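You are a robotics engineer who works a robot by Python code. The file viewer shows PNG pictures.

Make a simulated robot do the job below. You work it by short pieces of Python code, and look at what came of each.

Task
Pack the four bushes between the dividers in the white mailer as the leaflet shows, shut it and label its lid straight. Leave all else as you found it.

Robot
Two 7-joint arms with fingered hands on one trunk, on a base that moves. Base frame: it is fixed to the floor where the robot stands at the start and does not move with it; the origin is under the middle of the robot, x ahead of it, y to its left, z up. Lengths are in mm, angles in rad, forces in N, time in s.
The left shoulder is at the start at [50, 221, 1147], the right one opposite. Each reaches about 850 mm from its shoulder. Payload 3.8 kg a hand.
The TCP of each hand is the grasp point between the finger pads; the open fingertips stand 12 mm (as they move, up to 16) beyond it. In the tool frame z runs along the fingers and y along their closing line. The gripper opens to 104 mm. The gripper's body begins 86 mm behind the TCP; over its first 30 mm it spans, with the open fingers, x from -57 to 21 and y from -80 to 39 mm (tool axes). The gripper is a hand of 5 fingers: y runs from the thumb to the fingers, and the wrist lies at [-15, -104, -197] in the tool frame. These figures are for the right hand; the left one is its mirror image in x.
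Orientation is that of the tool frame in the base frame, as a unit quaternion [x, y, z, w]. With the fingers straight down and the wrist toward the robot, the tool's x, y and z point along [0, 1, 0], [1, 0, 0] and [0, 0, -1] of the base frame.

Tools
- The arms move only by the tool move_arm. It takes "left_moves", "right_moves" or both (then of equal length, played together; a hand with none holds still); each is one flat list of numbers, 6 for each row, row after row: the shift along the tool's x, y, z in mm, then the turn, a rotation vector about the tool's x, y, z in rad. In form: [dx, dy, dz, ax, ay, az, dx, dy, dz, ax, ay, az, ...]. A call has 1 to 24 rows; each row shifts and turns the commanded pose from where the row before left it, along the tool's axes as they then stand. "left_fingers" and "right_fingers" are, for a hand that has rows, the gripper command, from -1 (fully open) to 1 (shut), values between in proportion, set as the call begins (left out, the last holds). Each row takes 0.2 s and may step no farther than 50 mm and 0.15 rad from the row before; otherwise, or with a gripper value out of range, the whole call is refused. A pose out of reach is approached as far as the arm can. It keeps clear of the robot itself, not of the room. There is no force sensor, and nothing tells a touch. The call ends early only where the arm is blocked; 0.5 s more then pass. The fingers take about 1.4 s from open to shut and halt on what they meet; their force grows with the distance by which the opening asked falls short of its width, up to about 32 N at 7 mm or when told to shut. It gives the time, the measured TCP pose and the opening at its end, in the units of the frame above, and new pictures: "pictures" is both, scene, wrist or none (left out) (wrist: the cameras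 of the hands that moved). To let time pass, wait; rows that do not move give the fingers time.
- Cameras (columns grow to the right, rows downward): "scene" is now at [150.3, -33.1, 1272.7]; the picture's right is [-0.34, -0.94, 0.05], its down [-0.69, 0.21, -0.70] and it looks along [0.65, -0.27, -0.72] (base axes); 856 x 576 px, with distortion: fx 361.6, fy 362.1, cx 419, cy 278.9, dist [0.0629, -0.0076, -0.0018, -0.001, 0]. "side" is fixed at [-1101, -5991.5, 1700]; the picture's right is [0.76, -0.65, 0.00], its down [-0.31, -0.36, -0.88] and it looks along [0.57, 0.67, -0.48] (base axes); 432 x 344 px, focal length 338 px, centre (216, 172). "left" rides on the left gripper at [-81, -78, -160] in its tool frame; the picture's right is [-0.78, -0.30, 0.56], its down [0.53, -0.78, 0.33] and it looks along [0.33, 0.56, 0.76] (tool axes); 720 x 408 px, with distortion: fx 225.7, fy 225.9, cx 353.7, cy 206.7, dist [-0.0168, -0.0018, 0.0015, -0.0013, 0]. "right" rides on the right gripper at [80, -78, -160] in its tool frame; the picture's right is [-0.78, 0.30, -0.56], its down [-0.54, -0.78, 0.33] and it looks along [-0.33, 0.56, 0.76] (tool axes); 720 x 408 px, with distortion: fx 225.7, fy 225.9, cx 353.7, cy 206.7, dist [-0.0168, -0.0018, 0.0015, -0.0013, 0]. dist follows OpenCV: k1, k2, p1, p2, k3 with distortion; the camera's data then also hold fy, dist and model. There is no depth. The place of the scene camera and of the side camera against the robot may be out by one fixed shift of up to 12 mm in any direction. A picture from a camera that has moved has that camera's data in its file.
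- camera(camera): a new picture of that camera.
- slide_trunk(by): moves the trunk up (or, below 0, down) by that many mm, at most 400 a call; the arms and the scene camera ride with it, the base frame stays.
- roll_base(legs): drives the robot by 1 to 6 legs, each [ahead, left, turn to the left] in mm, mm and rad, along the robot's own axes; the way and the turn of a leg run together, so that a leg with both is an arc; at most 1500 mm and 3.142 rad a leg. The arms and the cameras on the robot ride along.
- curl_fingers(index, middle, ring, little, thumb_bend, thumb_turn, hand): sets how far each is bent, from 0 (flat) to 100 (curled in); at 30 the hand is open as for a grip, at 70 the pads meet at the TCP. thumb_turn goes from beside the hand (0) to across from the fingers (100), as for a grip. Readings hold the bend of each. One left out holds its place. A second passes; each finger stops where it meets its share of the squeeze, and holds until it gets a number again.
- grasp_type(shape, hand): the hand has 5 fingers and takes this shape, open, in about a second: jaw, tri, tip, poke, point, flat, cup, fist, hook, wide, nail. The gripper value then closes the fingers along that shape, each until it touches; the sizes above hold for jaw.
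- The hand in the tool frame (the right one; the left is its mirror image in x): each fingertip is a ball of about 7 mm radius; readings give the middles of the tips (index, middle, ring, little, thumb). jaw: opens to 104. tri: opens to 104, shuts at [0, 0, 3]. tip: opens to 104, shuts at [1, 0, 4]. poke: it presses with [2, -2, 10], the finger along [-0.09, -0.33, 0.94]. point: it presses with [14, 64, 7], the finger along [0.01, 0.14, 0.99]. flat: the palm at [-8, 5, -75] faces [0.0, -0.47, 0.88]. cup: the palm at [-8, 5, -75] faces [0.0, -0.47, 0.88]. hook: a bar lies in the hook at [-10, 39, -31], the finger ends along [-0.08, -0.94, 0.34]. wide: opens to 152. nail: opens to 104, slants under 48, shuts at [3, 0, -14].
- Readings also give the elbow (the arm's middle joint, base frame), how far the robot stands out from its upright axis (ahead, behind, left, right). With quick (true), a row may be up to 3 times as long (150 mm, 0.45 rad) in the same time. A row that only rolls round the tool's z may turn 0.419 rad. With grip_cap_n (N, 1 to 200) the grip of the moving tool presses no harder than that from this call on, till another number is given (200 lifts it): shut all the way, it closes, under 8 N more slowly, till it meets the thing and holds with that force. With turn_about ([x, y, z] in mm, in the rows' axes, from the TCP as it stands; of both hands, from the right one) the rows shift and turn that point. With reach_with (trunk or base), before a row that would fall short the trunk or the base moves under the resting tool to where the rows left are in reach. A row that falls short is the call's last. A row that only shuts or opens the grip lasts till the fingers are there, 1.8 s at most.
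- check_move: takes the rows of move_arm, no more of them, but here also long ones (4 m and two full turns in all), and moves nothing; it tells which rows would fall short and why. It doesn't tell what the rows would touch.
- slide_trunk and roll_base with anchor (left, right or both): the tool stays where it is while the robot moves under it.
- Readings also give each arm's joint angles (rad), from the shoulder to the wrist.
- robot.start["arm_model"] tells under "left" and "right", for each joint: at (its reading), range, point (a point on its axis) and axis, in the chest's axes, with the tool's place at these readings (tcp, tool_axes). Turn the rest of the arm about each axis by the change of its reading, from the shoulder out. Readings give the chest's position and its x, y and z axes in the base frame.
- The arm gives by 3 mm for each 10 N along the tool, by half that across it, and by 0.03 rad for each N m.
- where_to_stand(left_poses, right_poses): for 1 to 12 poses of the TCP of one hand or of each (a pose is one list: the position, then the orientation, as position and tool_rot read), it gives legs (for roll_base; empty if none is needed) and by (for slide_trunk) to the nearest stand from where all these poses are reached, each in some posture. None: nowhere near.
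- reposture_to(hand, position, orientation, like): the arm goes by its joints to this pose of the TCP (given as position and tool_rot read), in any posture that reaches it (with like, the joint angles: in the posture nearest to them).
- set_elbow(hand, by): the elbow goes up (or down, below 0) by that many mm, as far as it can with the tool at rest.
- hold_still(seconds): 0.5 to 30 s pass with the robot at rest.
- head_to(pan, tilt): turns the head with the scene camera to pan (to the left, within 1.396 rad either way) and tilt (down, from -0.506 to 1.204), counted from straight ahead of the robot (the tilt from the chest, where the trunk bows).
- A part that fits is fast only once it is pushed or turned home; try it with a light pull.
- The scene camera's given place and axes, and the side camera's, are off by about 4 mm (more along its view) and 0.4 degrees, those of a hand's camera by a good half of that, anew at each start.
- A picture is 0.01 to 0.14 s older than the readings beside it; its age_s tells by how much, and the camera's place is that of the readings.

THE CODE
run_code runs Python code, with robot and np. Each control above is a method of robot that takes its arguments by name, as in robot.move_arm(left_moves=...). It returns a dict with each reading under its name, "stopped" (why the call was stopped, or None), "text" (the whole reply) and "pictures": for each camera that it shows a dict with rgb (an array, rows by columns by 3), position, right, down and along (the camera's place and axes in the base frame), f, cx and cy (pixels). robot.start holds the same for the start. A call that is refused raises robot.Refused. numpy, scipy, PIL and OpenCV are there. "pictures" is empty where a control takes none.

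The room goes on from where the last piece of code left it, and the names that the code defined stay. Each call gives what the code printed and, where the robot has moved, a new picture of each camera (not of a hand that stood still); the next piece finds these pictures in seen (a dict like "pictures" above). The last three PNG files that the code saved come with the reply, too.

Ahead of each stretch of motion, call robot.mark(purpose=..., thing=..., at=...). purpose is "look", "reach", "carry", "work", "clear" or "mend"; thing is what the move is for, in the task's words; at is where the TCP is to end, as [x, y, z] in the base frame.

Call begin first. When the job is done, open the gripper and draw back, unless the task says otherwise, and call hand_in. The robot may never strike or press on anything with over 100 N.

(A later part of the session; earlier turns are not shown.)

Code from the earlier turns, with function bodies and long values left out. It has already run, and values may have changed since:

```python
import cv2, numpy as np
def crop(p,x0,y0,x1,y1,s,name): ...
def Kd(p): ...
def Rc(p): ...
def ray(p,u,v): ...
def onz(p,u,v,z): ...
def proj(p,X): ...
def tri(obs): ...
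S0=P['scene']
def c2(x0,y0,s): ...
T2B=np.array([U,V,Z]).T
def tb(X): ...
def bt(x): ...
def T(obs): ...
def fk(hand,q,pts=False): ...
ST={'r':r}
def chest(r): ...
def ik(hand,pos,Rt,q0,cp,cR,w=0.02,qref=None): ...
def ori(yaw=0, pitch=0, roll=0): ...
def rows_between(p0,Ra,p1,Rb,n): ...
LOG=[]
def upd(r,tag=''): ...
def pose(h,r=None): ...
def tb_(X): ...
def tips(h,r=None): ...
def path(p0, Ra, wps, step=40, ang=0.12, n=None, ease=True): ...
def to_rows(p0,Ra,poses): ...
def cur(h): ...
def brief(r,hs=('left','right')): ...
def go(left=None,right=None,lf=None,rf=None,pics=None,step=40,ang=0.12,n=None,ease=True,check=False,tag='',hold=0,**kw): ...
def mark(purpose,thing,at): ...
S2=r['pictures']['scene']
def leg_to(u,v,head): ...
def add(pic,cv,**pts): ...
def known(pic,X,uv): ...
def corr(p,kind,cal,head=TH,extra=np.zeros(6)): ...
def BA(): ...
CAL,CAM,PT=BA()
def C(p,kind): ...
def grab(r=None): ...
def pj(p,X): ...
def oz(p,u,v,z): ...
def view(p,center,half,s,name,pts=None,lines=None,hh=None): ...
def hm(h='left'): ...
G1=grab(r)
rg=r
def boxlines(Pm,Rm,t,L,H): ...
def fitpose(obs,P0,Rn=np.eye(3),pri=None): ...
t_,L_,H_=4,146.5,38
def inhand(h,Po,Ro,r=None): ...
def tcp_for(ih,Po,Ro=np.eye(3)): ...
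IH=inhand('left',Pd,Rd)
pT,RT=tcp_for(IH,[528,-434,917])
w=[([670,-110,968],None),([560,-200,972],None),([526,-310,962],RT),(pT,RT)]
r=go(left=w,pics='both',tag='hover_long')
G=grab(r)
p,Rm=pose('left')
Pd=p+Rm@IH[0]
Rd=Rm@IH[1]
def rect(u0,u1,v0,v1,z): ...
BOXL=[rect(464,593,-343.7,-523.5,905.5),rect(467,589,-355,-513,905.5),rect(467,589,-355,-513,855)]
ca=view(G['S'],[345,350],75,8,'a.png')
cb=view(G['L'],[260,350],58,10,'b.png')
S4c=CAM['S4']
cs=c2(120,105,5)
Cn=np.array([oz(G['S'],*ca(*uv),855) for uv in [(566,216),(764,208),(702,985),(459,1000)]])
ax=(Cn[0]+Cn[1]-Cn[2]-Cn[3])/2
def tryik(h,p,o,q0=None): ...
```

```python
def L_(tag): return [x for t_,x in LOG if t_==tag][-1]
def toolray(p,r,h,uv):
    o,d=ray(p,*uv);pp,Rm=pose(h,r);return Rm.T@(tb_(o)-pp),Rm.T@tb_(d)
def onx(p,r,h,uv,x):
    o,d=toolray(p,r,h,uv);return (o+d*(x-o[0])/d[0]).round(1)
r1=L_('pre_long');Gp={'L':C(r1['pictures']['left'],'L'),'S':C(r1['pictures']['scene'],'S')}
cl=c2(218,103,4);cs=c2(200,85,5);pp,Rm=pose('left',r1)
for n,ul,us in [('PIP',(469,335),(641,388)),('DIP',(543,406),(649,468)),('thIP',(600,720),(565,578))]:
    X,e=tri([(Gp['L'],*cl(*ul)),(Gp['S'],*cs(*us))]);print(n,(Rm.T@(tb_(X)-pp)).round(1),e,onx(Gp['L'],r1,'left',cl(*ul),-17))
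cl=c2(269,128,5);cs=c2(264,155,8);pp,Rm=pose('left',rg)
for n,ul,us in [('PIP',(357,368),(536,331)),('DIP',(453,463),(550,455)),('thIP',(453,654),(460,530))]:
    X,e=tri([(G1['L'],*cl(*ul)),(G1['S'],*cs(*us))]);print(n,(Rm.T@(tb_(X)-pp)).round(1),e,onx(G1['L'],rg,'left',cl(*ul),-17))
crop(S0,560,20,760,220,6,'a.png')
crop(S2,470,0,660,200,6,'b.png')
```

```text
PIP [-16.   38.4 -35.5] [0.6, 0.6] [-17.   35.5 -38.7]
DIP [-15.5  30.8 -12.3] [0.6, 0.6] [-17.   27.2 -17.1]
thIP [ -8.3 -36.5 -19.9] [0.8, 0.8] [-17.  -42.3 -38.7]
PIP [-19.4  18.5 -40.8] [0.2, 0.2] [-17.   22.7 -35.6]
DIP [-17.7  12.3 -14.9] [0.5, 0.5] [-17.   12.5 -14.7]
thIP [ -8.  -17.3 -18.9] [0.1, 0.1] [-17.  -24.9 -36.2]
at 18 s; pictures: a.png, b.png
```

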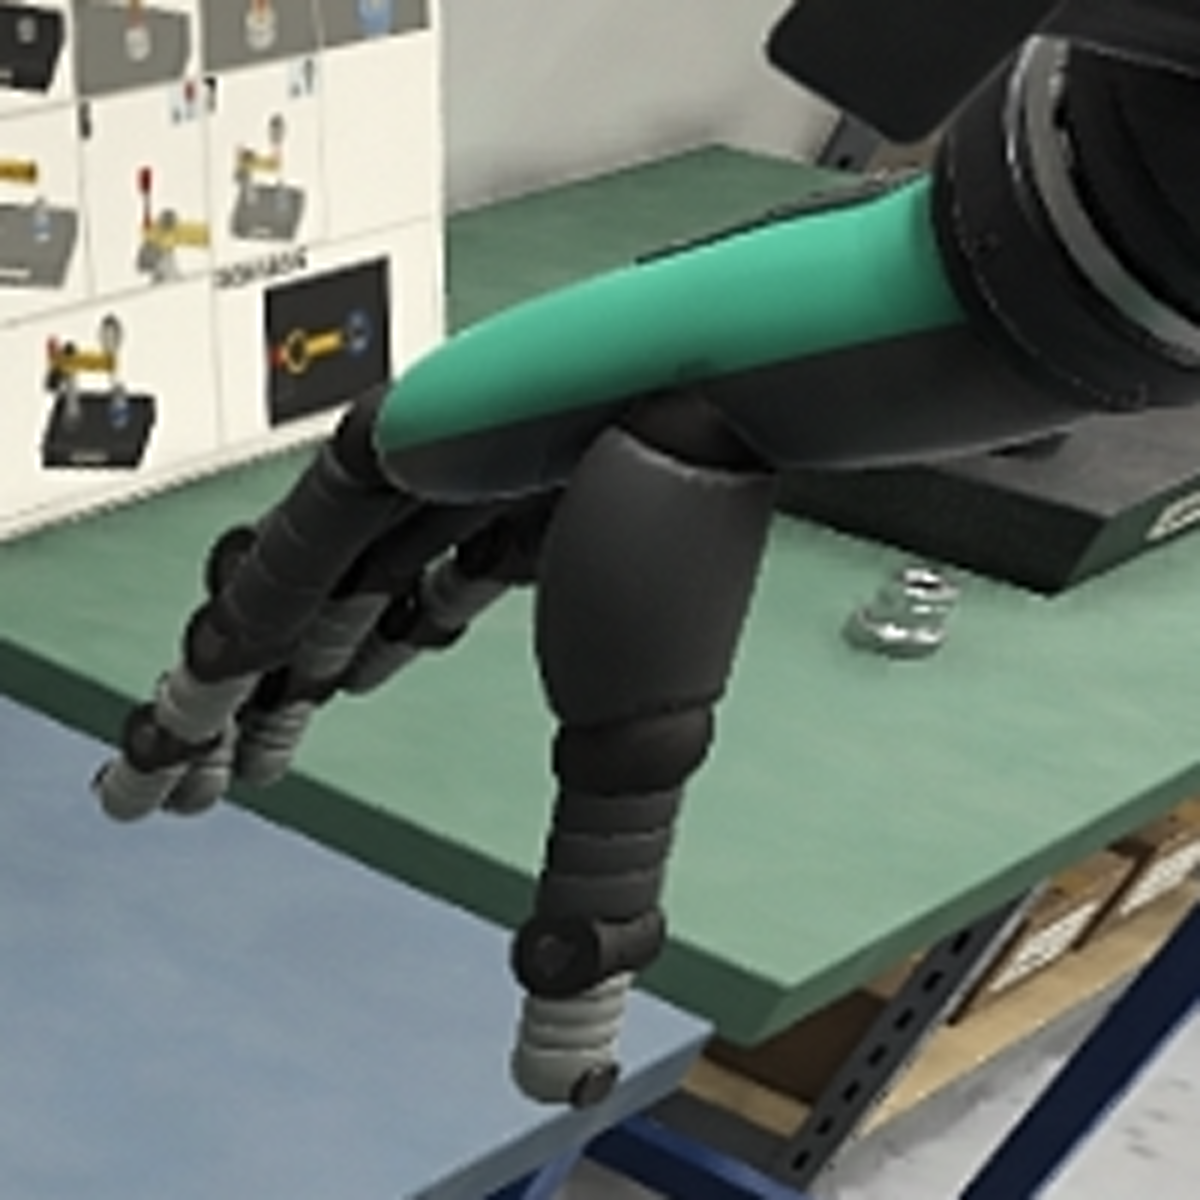

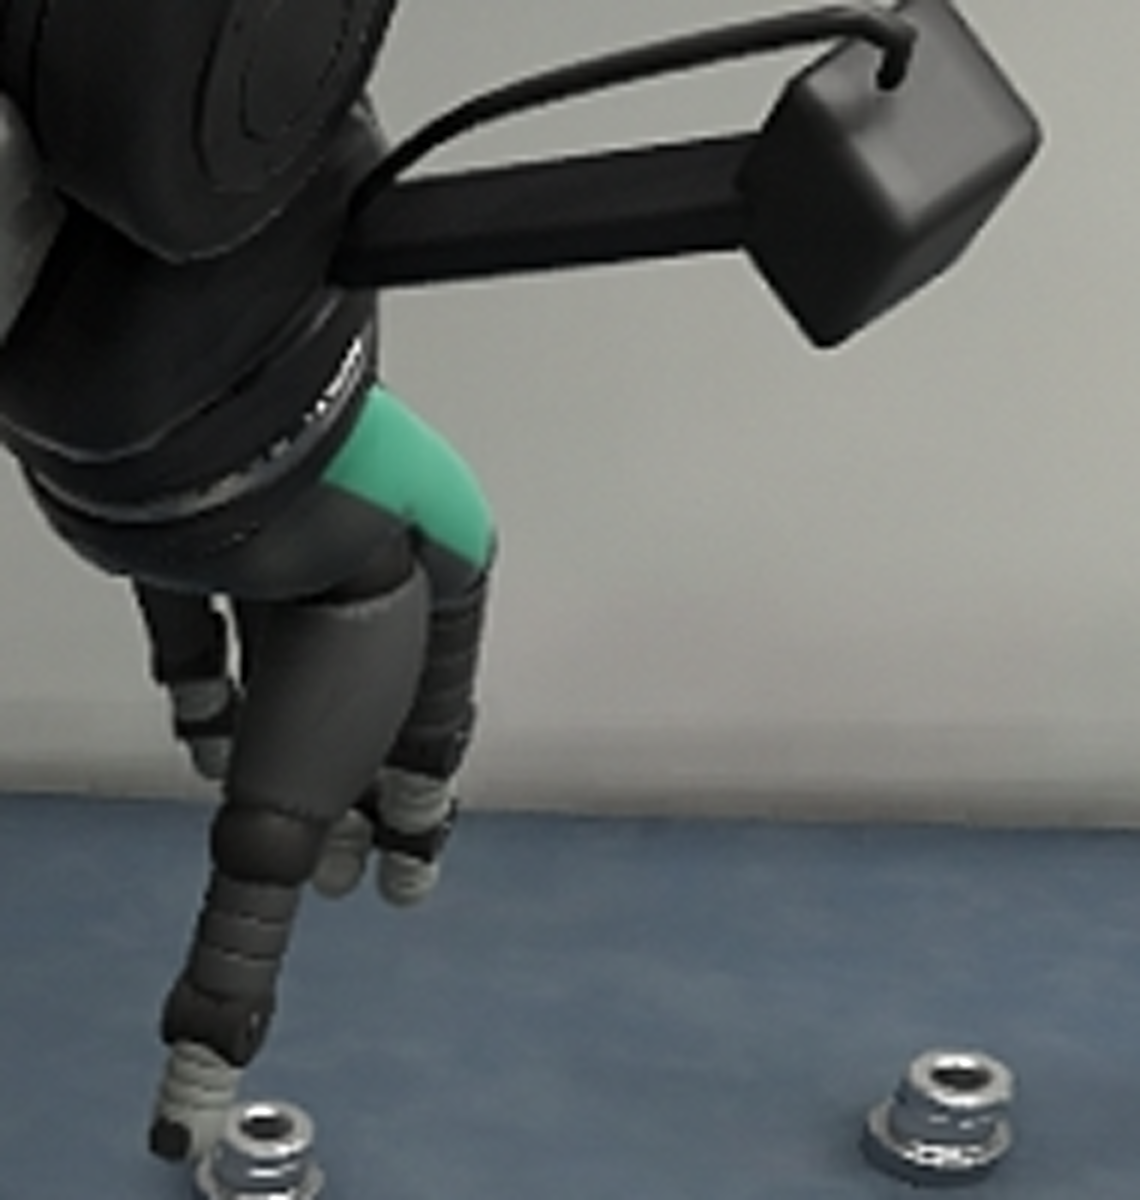

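```python
def hand_spheres(h,op=0,ext=(1,1,0,0),bulge=0):
    S=[];nm=[]
    def cap(a,b,ra,rb,n_,k=None):
        a=np.array(a,float);b=np.array(b,float);k=k or max(2,int(np.linalg.norm(b-a)/6)+1)
        for s in np.linspace(0,1,k): S.append(np.r_[a+(b-a)*s,ra+(rb-ra)*s]);nm.append(n_)
    ty=7+op/2
    for i,(x,xm) in enumerate([(-8,-10),(10,9),(26,27),(40,45)]):
        m=(xm,26,-82-(8 if i==3 else 0))
        if ext[i]:
            dz=-20 if i==3 else 0
            pip=(x,min(ty+14,23+0.55*(ty-7))+bulge,-37+dz);dip=(x,ty+6-6*op/104+bulge,-14+dz);tp=(x,ty,3.5+dz)
        else: pip=(x,24,-36-(10 if i==3 else 0));dip=(x,2,-42-(8 if i==3 else 0));tp=(x,-7,-60)
        cap(m,pip,10,9,'f%d'%i);cap(pip,dip,9,8.5,'f%d'%i);cap(dip,tp,8,7,'f%d'%i)
    tm=(6,-30-op*0.22-bulge,-48);ip=(0,-ty-11+11*op/104-bulge,-19)
    cap((4,-25,-100),(6,-29-op*.12,-72),17,18,'th');cap((6,-29-op*.12,-72),tm,18,12,'th');cap(tm,ip,11,10,'th');cap(ip,(0,-ty-1,3),9,7,'th')
    for x in (-6,10,26,42): cap((x,22,-86),(x*0.6+7,-42,-135),15,22,'palm',8)
    cap((15,-55,-148),(15,-104,-197),42,46,'wrist',5);cap((15,-104,-197),(15,-104,-198),62,62,'wrist',2)
    cap((-15,-78,-172),(-85,-88,-174),13,13,'cam',6);cap((-86,-87,-172),(-86,-87,-173),32,32,'cam',2)
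    S=np.array(S)
    if h=='right':S[:,0]*=-1
    return S,nm
ENV={'table':([377,-970,800],[1064,200,851.5]),'disp':([472,-109,851],[584,9,927]),'label':([440,-87,924],[475,-9,927]),
 'wallF':([464,-523,851],[467,-343,905.5]),'wallB':([590,-523,851],[593,-343,905.5]),'wallL':([464,-354,851],[593,-343,905.5]),'wallR':([464,-523,851],[593,-513,905.5]),
 'lid':([590,-512,905],[594,-356,1076]),'flaps':([590,-555,915],[594,-313,1022]),'rack':([627,-145,851],[735,-46,869]),'short':([644,-152,851],[648,-38,892]),
 'leaf0':([638,-749,851],[700,-328,900]),'leaf1':([664,-749,900],[730,-328,950]),'leaf2':([693,-749,950],[760,-328,1010]),'leaf3':([727,-749,1010],[795,-328,1117])}
def world(S,p,Rm): return np.c_[p+S[:,:3]@Rm.T,S[:,3]]
def clear(poses,HS,skip=(),lim=25,env=None):
    S,nm=HS;best={}
    for k,(p,Rm) in enumerate(poses):
        W=world(S,np.array(p,float),Rm)
        for n,(lo,hi) in (env or ENV).items():
            if n in skip: continue
            q=np.maximum(np.array(lo)-W[:,:3],W[:,:3]-np.array(hi));d=np.linalg.norm(np.maximum(q,0),axis=1)+np.minimum(q.max(1),0)-W[:,3];i=d.argmin()
            if d[i]<best.get(n,(lim,))[0]: best[n]=(round(float(d[i]),1),nm[i],k)
    return best
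def mutual(PL,PR,HL,HR):
    best=(1e9,)
    for k,(a_,b_) in enumerate(zip(PL,PR)):
        A=world(HL[0],np.array(a_[0],float),a_[1]);B=world(HR[0],np.array(b_[0],float),b_[1])
        D=np.linalg.norm(A[:,None,:3]-B[None,:,:3],axis=2)-A[:,None,3]-B[None,:,3];i,j=np.unravel_index(D.argmin(),D.shape)
        if D[i,j]<best[0]:best=(round(float(D[i,j]),1),HL[1][i],HR[1][j],k)
    return best
dax=np.array([np.cos(np.radians(6.5)),np.sin(np.radians(6.5)),0]);dc=np.array([506.2,-159.2,853.3])
pk=dc-50*dax
HRn=hand_spheres('right',46,(1,0,0,0),6);HLt=hand_spheres('left',30)
print('pick',pk,clear([(pk+[0,0,8],ori(96.5))],HRn))
wl=[([505,-330,985],ori(-20,10)),([520,-180,1040],ori(-55,25)),([530,-30,1055],ori(-85,40))]
wr=[([490,-660,1040],ori(25)),([450,-480,990],ori(65)),([450,-280,960],ori(92)),([pk[0],pk[1]-3,905],ori(96.5))]
PL=path(*cur('left'),wl,n=18);PR=path(*cur('right'),wr,n=18)
print(clear(PL,HLt),clear(PR,hand_spheres('right',104,(1,0,0,0))),clear(PR,HRn),mutual(PL,PR,HLt,HRn))
go(left=wl,right=wr,check=True)
q=None
for p,o in wr: q=tryik('right',p,o,q)
q=tryik('right',[450,-270,975],ori(90,45),q)
q=None
for p,o in wl: q=tryik('left',p,o,q)
q=tryik('left',[527,-265,980],ori(-90,45),q)
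print(mutual([([527,-265,980],ori(-90,45))],[([450,-270,975],ori(90,45))],HLt,hand_spheres('right',36,(1,0,0,0),6)),clear([([527,-265,980],ori(-90,45))],HLt,lim=60),clear([([450,-270,975],ori(90,45))],HRn,lim=60))
```

```text
pick [ 456.52140722 -164.86016069  853.3       ] {'table': (-0.7, 'f0', 0), 'disp': (17.0, 'f3', 0)}
{} {'disp': (21.4, 'f0', 17), 'label': (15.2, 'f0', 17)} {} (96.4, 'f0', 'f3', 16)
19 rows; every row is in reach
left fingertips at the last pose, as now bent (base frame): [[513.0, 107.0, 1056.0], [529.0, 117.0, 1056.0], [526.0, 168.0, 1103.0], [536.0, 176.0, 1106.0], [518.0, 117.0, 1052.0]]
right fingertips at the last pose, as now bent (base frame): [[457.0, 16.0, 904.0], [473.0, 23.0, 903.0], [488.0, 30.0, 907.0], [503.0, 34.0, 926.0], [508.0, -90.0, 905.0]]
right [ 490 -660 1040] [ 0.99  2.07 -0.74  2.21  2.06 -0.88 -0.22] err 0.0 elbow [  78. -778. 1243.] wrist [ 402. -718. 1237.]
right [ 450 -480  990] [ 1.    1.59 -0.71  2.42  1.9  -1.04 -0.34] err 0.0 elbow [ 180. -805. 1155.] wrist [ 420. -581. 1187.]
right [ 450 -280  960] [ 1.28  0.72 -1.1   2.19  1.55 -1.26 -0.24] err 0.0 elbow [ 377. -684. 1059.] wrist [ 469. -383. 1157.]
right [ 457. -168.  905.] [ 1.27  0.35 -1.28  1.9   1.36 -1.19 -0.25] err 0.0 elbow [ 417. -585. 1033.] wrist [ 483. -269. 1102.]
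right [ 450 -270  975] [ 0.39  0.72 -0.47  2.23  1.85 -0.91 -0.92] err 0.0 elbow [ 237. -694.  931.] wrist [ 465. -483. 1041.]
left [ 505 -330  985] [ 1.53  0.53 -1.38  2.33  0.71 -1.59  1.34] err 0.0 elbow [ 419.   53. 1104.] wrist [ 382. -269. 1161.]
left [ 520 -180 1040] [ 1.48  1.48 -1.23  2.41  1.69 -0.58 -0.06] err 0.0 elbow [ 211.  218. 1144.] wrist [ 430.  -26. 1175.]
left [ 530  -30 1055] [ 0.87  1.49 -0.71  1.74  2.84 -1.28 -1.47] err 0.0 elbow [ 200.  219. 1130.] wrist [ 527.  177. 1139.]
left [ 527 -265  980] [ 0.94  1.01 -0.97  1.94  2.5  -0.79 -1.34] err 0.0 elbow [ 294.  164. 1037.] wrist [ 542.  -52. 1046.]
(16.8, 'f0', 'f3', 0) {'disp': (56.8, 'wrist', 0), 'flaps': (53.9, 'f1', 0)} {'wallF': (52.5, 'th', 0), 'wallL': (52.5, 'th', 0)}
at 18 s; pictures: scene, side
```

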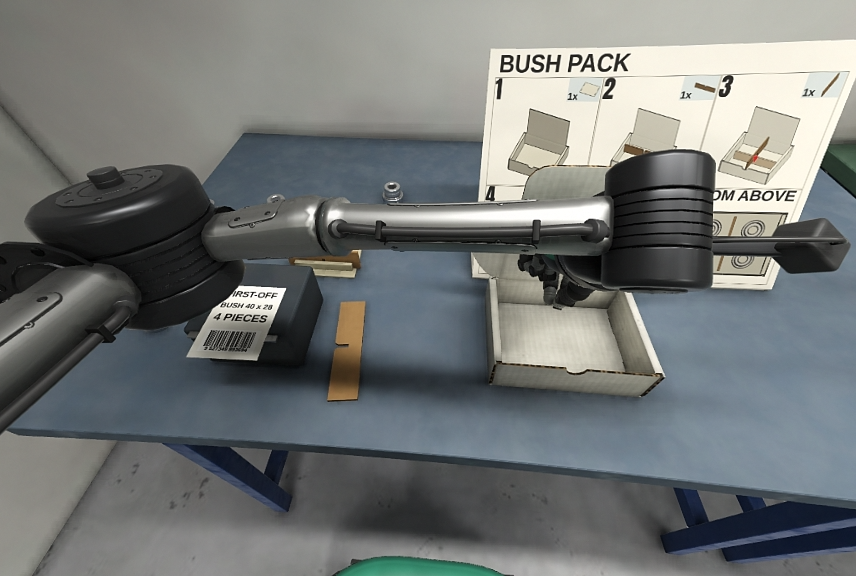

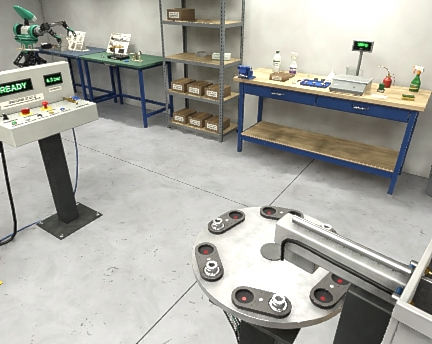

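```python
mark('mend','long divider',[pk[0],pk[1],858])
r=upd(robot.grasp_type(shape='nail',hand='right'));hm('right')
wl=[([510,-330,985],ori(-15,8)),([535,-180,1030],ori(-45,20)),([560,-50,1040],ori(-65,28))]
wr=[([490,-660,1040],ori(25)),([450,-480,990],ori(65)),([450,-280,955],ori(92)),([pk[0],pk[1]-3,895],ori(96.5))]
PL=path(*cur('left'),wl,n=18);PR=path(*cur('right'),wr,n=18)
print(clear(PL,HLt),clear(PR,HRn),mutual(PL,PR,HLt,HRn))
r=go(left=wl,right=wr,lf=0.42,rf=0.115,pics='both',tag='pre_nail');hm('right')
G=grab(r)
dl=[np.r_[Cn,Cn[:1]]]
ca=view(G['R'],[460,-165,880],120,5,'a.png',pts=tips('right'),lines=dl)
cb=view(G['S'],[470,-165,900],110,5,'b.png',pts=tips('right'),lines=dl)
cc=view(G['L'],[470,-165,900],120,5,'c.png',pts=tips('right'),lines=dl)
print(tips('right').round(1))
```

```text
nail [31.0, 92.0, 93.0, 93.0, 30.0, 97.0] [[1.3, 57.4, 3.0], [-8.9, -3.0, -45.5], [-25.2, -7.5, -51.8], [-37.4, -8.8, -57.5], [-0.2, -58.6, 2.4]] 103.2
{} {'disp': (23.3, 'f2', 17)} (88.2, 'f0', 'f3', 15)
left t 23.5 [ 561.5  -51.3 1039.7] gap 29.6 bend [59.0, 59.0, 95.0, 96.0, 59.0, 100.0] elbow [ 181.  223. 1148.] q [ 1.33  1.58 -1.13  1.98  2.53 -0.86 -1.09]  err [ 1.5 -1.3 -0.3] 0.003
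right t 23.5 [ 454.4 -168.1  898.7] gap 45.8 bend [62.0, 93.0, 95.0, 96.0, 39.0, 100.0] elbow [ 406. -575. 1006.] q [ 1.15  0.31 -1.19  1.89  1.28 -1.28 -0.28]  err [-2.1 -0.2  3.7] 0.004
nail [62.0, 93.0, 95.0, 96.0, 39.0, 100.0] [[1.7, 30.7, -13.9], [-9.5, -4.4, -47.3], [-24.8, -7.0, -55.0], [-36.5, -7.1, -60.9], [1.3, -30.8, -14.2]] 45.8
a.png c2(227,135,5)
b.png c2(230,242,5)
c.png c2(401,106,5)
[[ 449.2 -137.7  912.5]
 [ 464.3 -171.2  946. ]
 [ 479.8 -172.   953.7]
 [ 491.5 -170.7  959.6]
 [ 456.6 -198.7  913. ]]
at 23 s; pictures: scene, right, left, side, a.png, b.png, c.png
```

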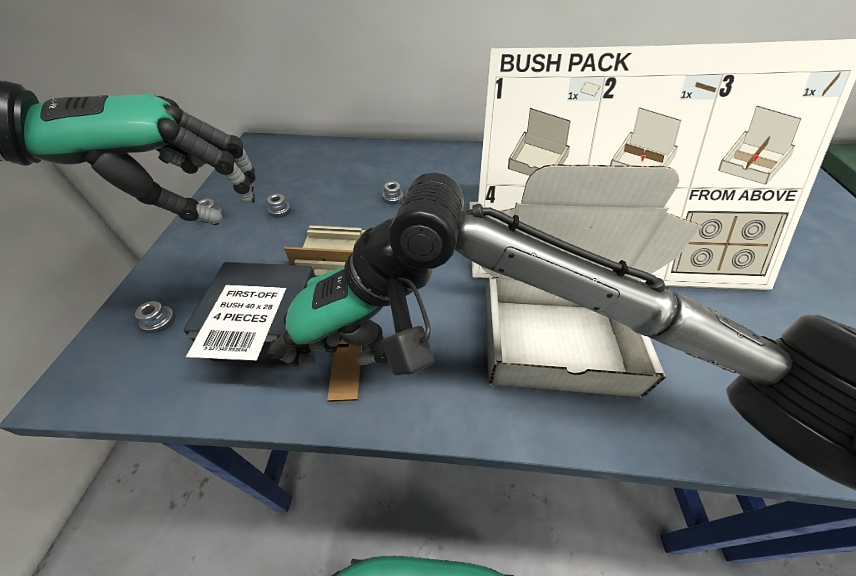

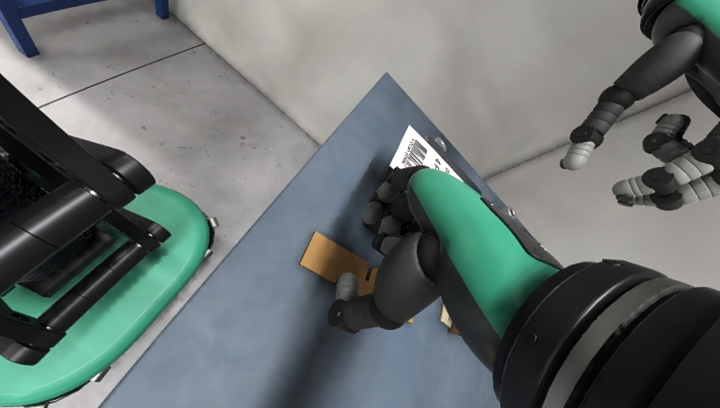

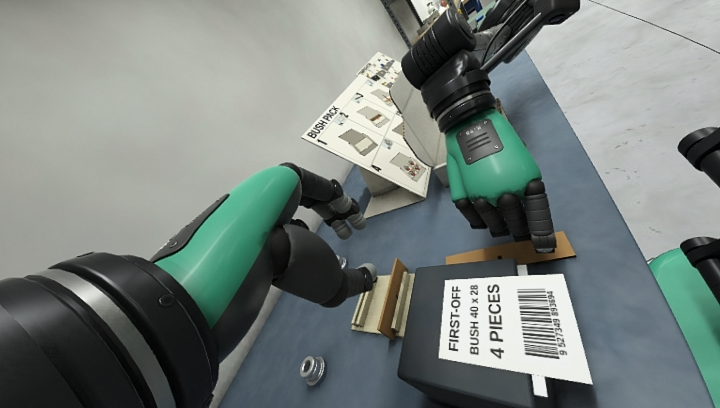

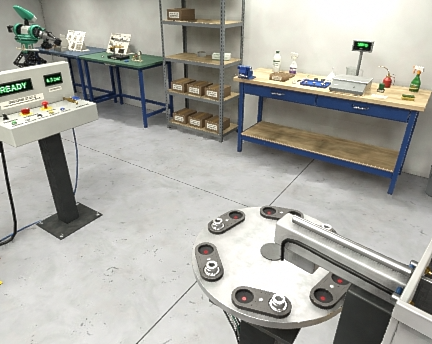

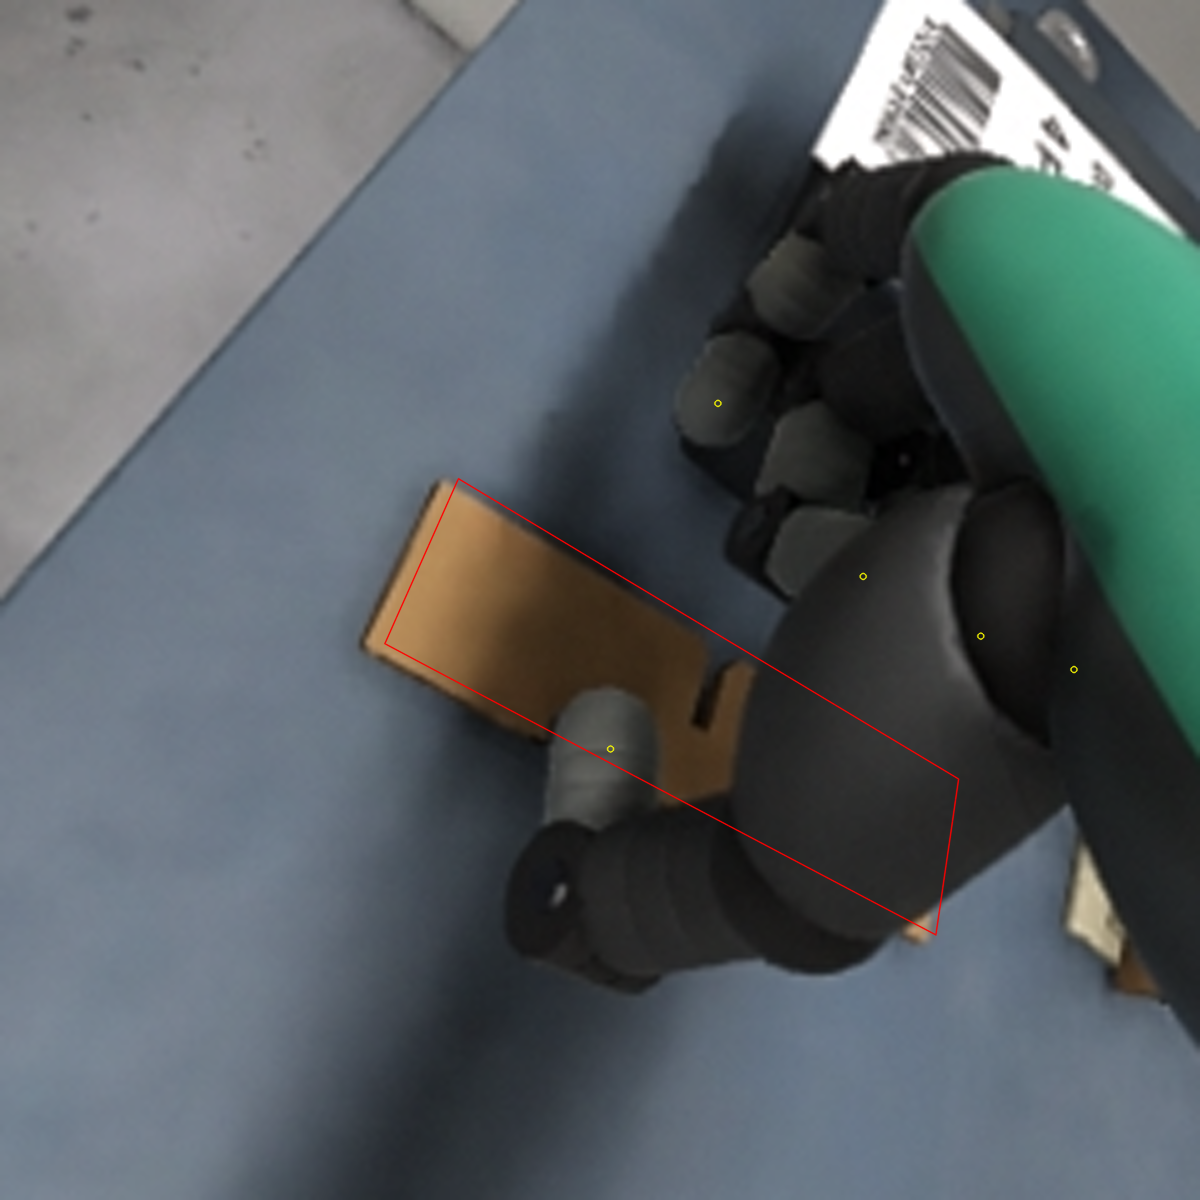

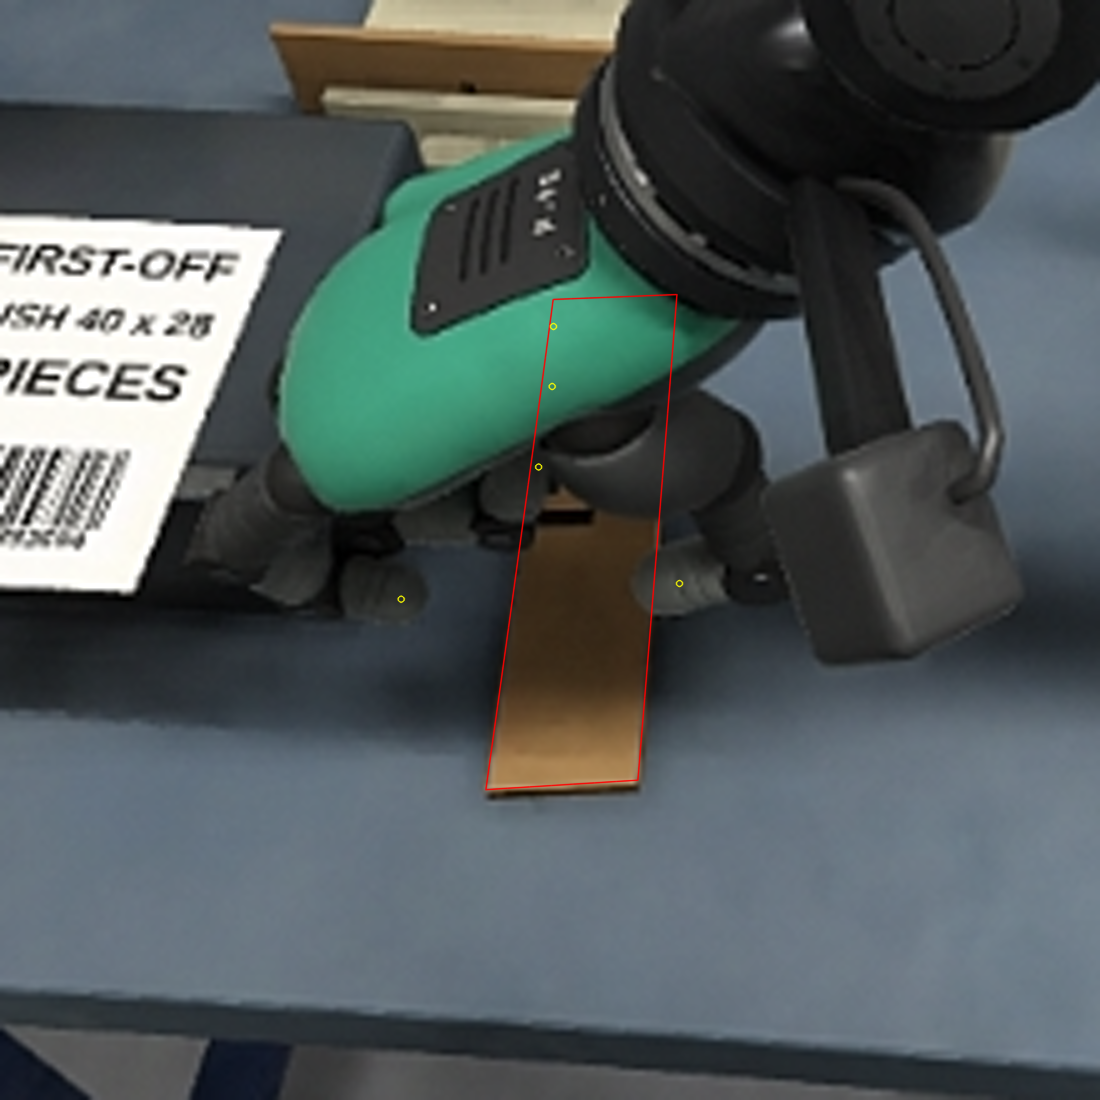

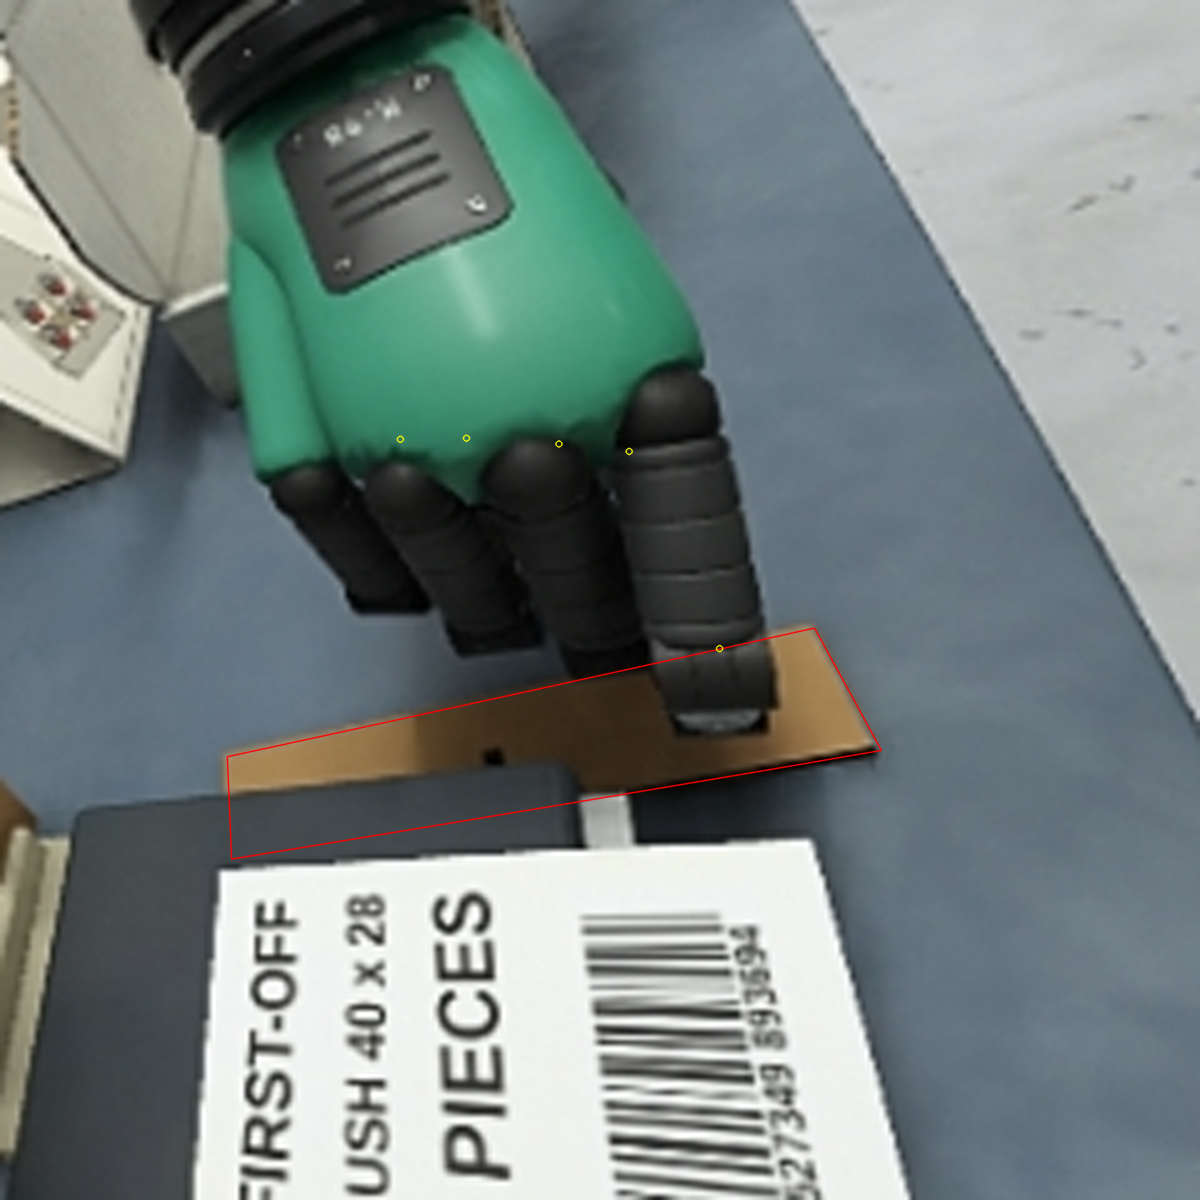

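```python
tm=tips('right')[[0,4]].mean(0);c0_,R0_=cur('right')
tg=c0_+np.array([456.0,-165.4,864])-tm
r=go(right=[(tg+[0,0,15],R0_),(tg,R0_)],step=14,pics='wrist',tag='nail2');print(tips('right').round(1))
G=grab(r)
ca=view(G['R'],[460,-165,860],90,6,'a.png',pts=tips('right'),lines=dl)
cb=view(G['S'],[470,-165,870],80,7,'b.png',pts=tips('right'),lines=dl)
cc=view(G['L'],[470,-165,880],90,6,'c.png',pts=tips('right'),lines=dl)
```

```text
right t 24.9 [ 459.  -164.8  848.8] gap 45.8 bend [62.0, 93.0, 95.0, 96.0, 39.0, 100.0] elbow [ 393. -578.  988.] q [ 1.09  0.32 -1.26  1.83  1.23 -1.18 -0.34]  err [-0.7  0.3  2.6] 0.002
[[ 453.8 -134.5  862.6]
 [ 468.9 -168.   896.1]
 [ 484.4 -168.8  903.8]
 [ 496.  -167.6  909.7]
 [ 461.1 -195.5  863.1]]
a.png c2(269,158,6)
b.png c2(265,285,7)
c.png c2(436,147,6)
at 25 s; pictures: scene, right, side, a.png, b.png, c.png
```

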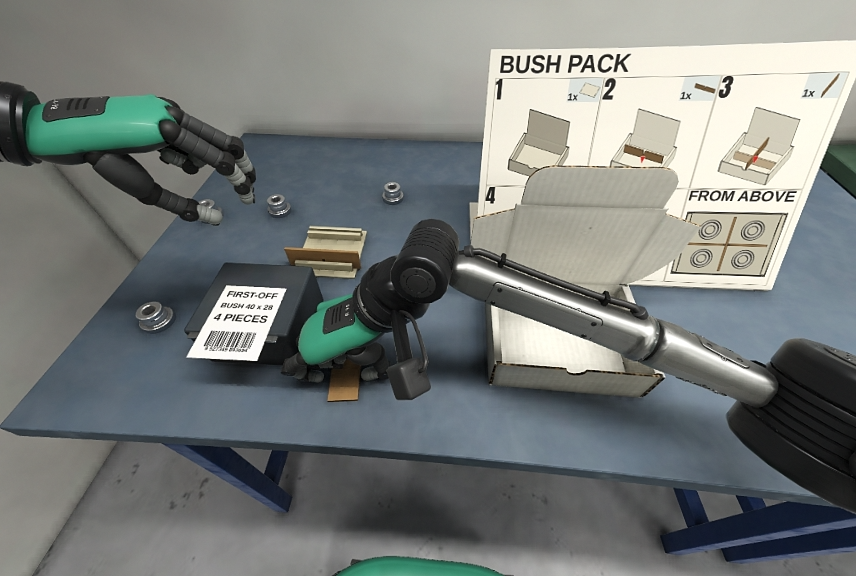

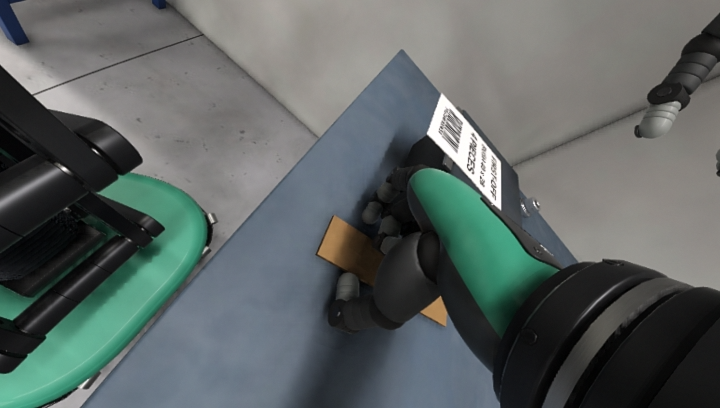

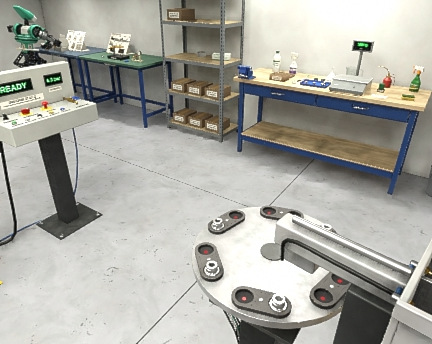

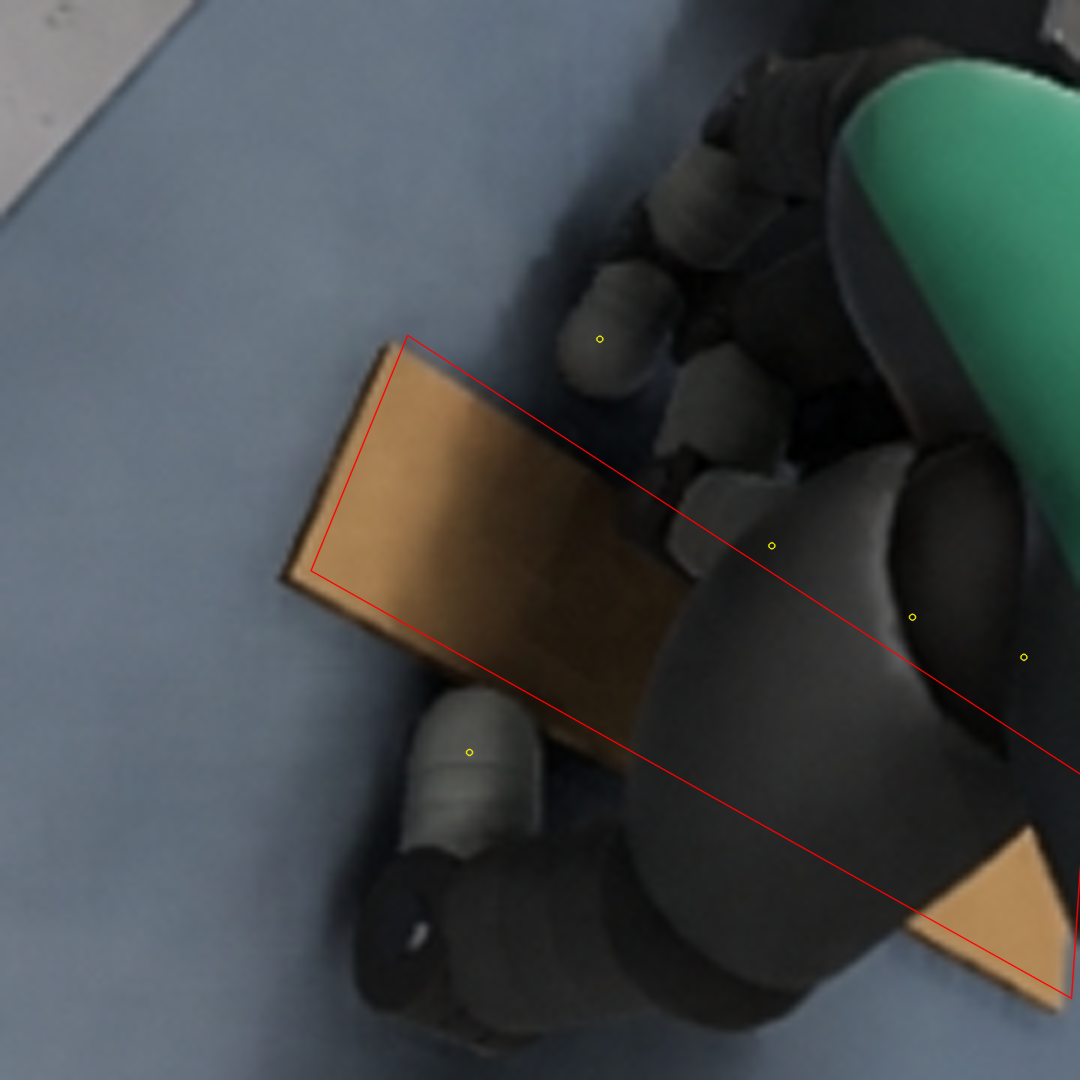

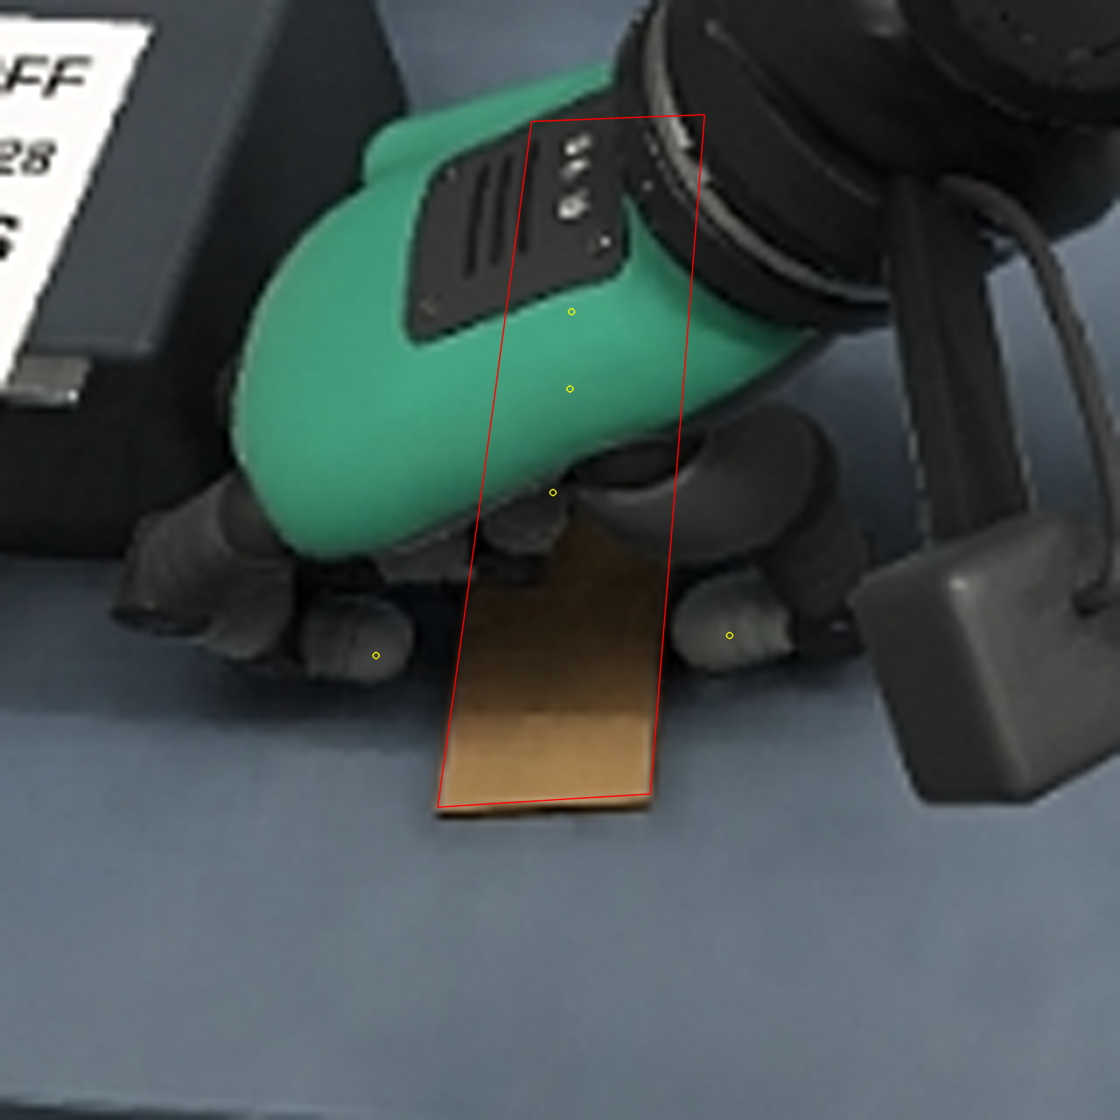

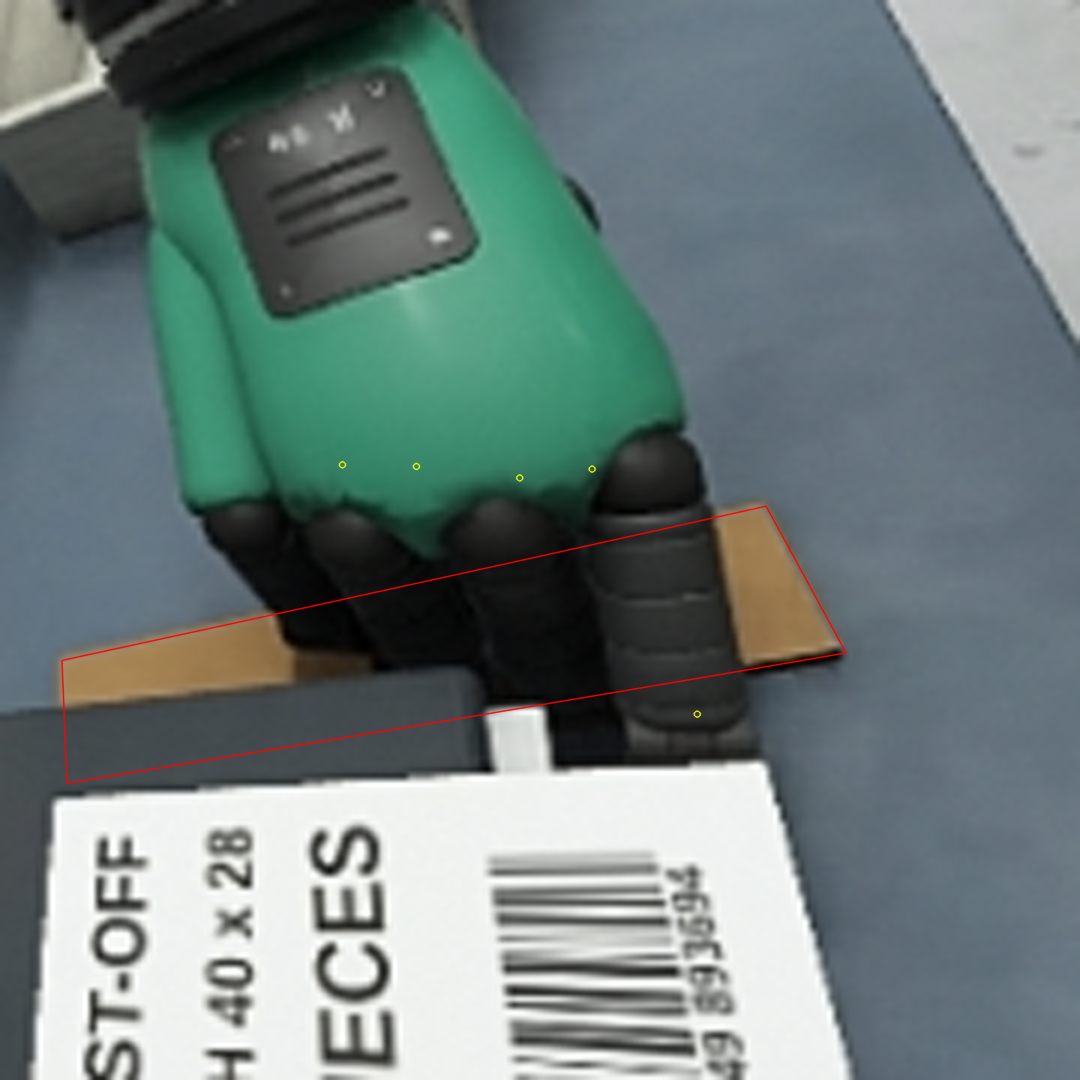

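```python
c0_,R0_=cur('right')
r=go(right=[(c0_+[0,-1.5,-7.5],R0_)],n=2,tag='nail3');print(tips('right').round(1))
r=go(right=[cur('right')],rf=1,grip_cap_n=5,tag='nail4',pics='wrist');hm('right');print(tips('right').round(1))
G=grab(r)
ca=view(G['R'],[460,-165,860],90,6,'a.png',pts=tips('right'),lines=dl)
cb=view(G['S'],[470,-165,870],80,7,'b.png',pts=tips('right'),lines=dl)
```

```text
right t 25.8 [ 458.2 -165.8  843.2] gap 45.9 bend [62.0, 93.0, 95.0, 96.0, 40.0, 100.0] elbow [ 392. -578.  985.] q [ 1.08  0.32 -1.26  1.83  1.22 -1.18 -0.35]  err [-1.4  0.7  4.5] 0.003
[[ 453.1 -135.5  857. ]
 [ 468.1 -169.   890.5]
 [ 483.6 -169.9  898.3]
 [ 495.2 -168.6  904.2]
 [ 460.9 -195.8  858.5]]
right t 26.6 [ 459.1 -165.1  843. ] gap 36.2 bend [70.0, 93.0, 95.0, 96.0, 44.0, 100.0] elbow [ 392. -578.  985.] q [ 1.08  0.32 -1.26  1.83  1.22 -1.17 -0.35]  err [-0.6  1.4  4.3] 0.006
nail [70.0, 93.0, 95.0, 96.0, 44.0, 100.0] [[1.9, 22.9, -14.1], [-9.5, -4.4, -47.3], [-24.8, -7.0, -55.0], [-36.5, -7.1, -60.9], [2.0, -25.2, -15.6]] 36.2
[[ 454.6 -142.7  857.2]
 [ 468.9 -168.7  890.3]
 [ 484.4 -169.6  898. ]
 [ 496.  -168.4  904. ]
 [ 459.9 -190.5  858.5]]
a.png c2(274,158,6)
b.png c2(265,284,7)
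at 27 s; pictures: scene, right, side, a.png, b.png
```

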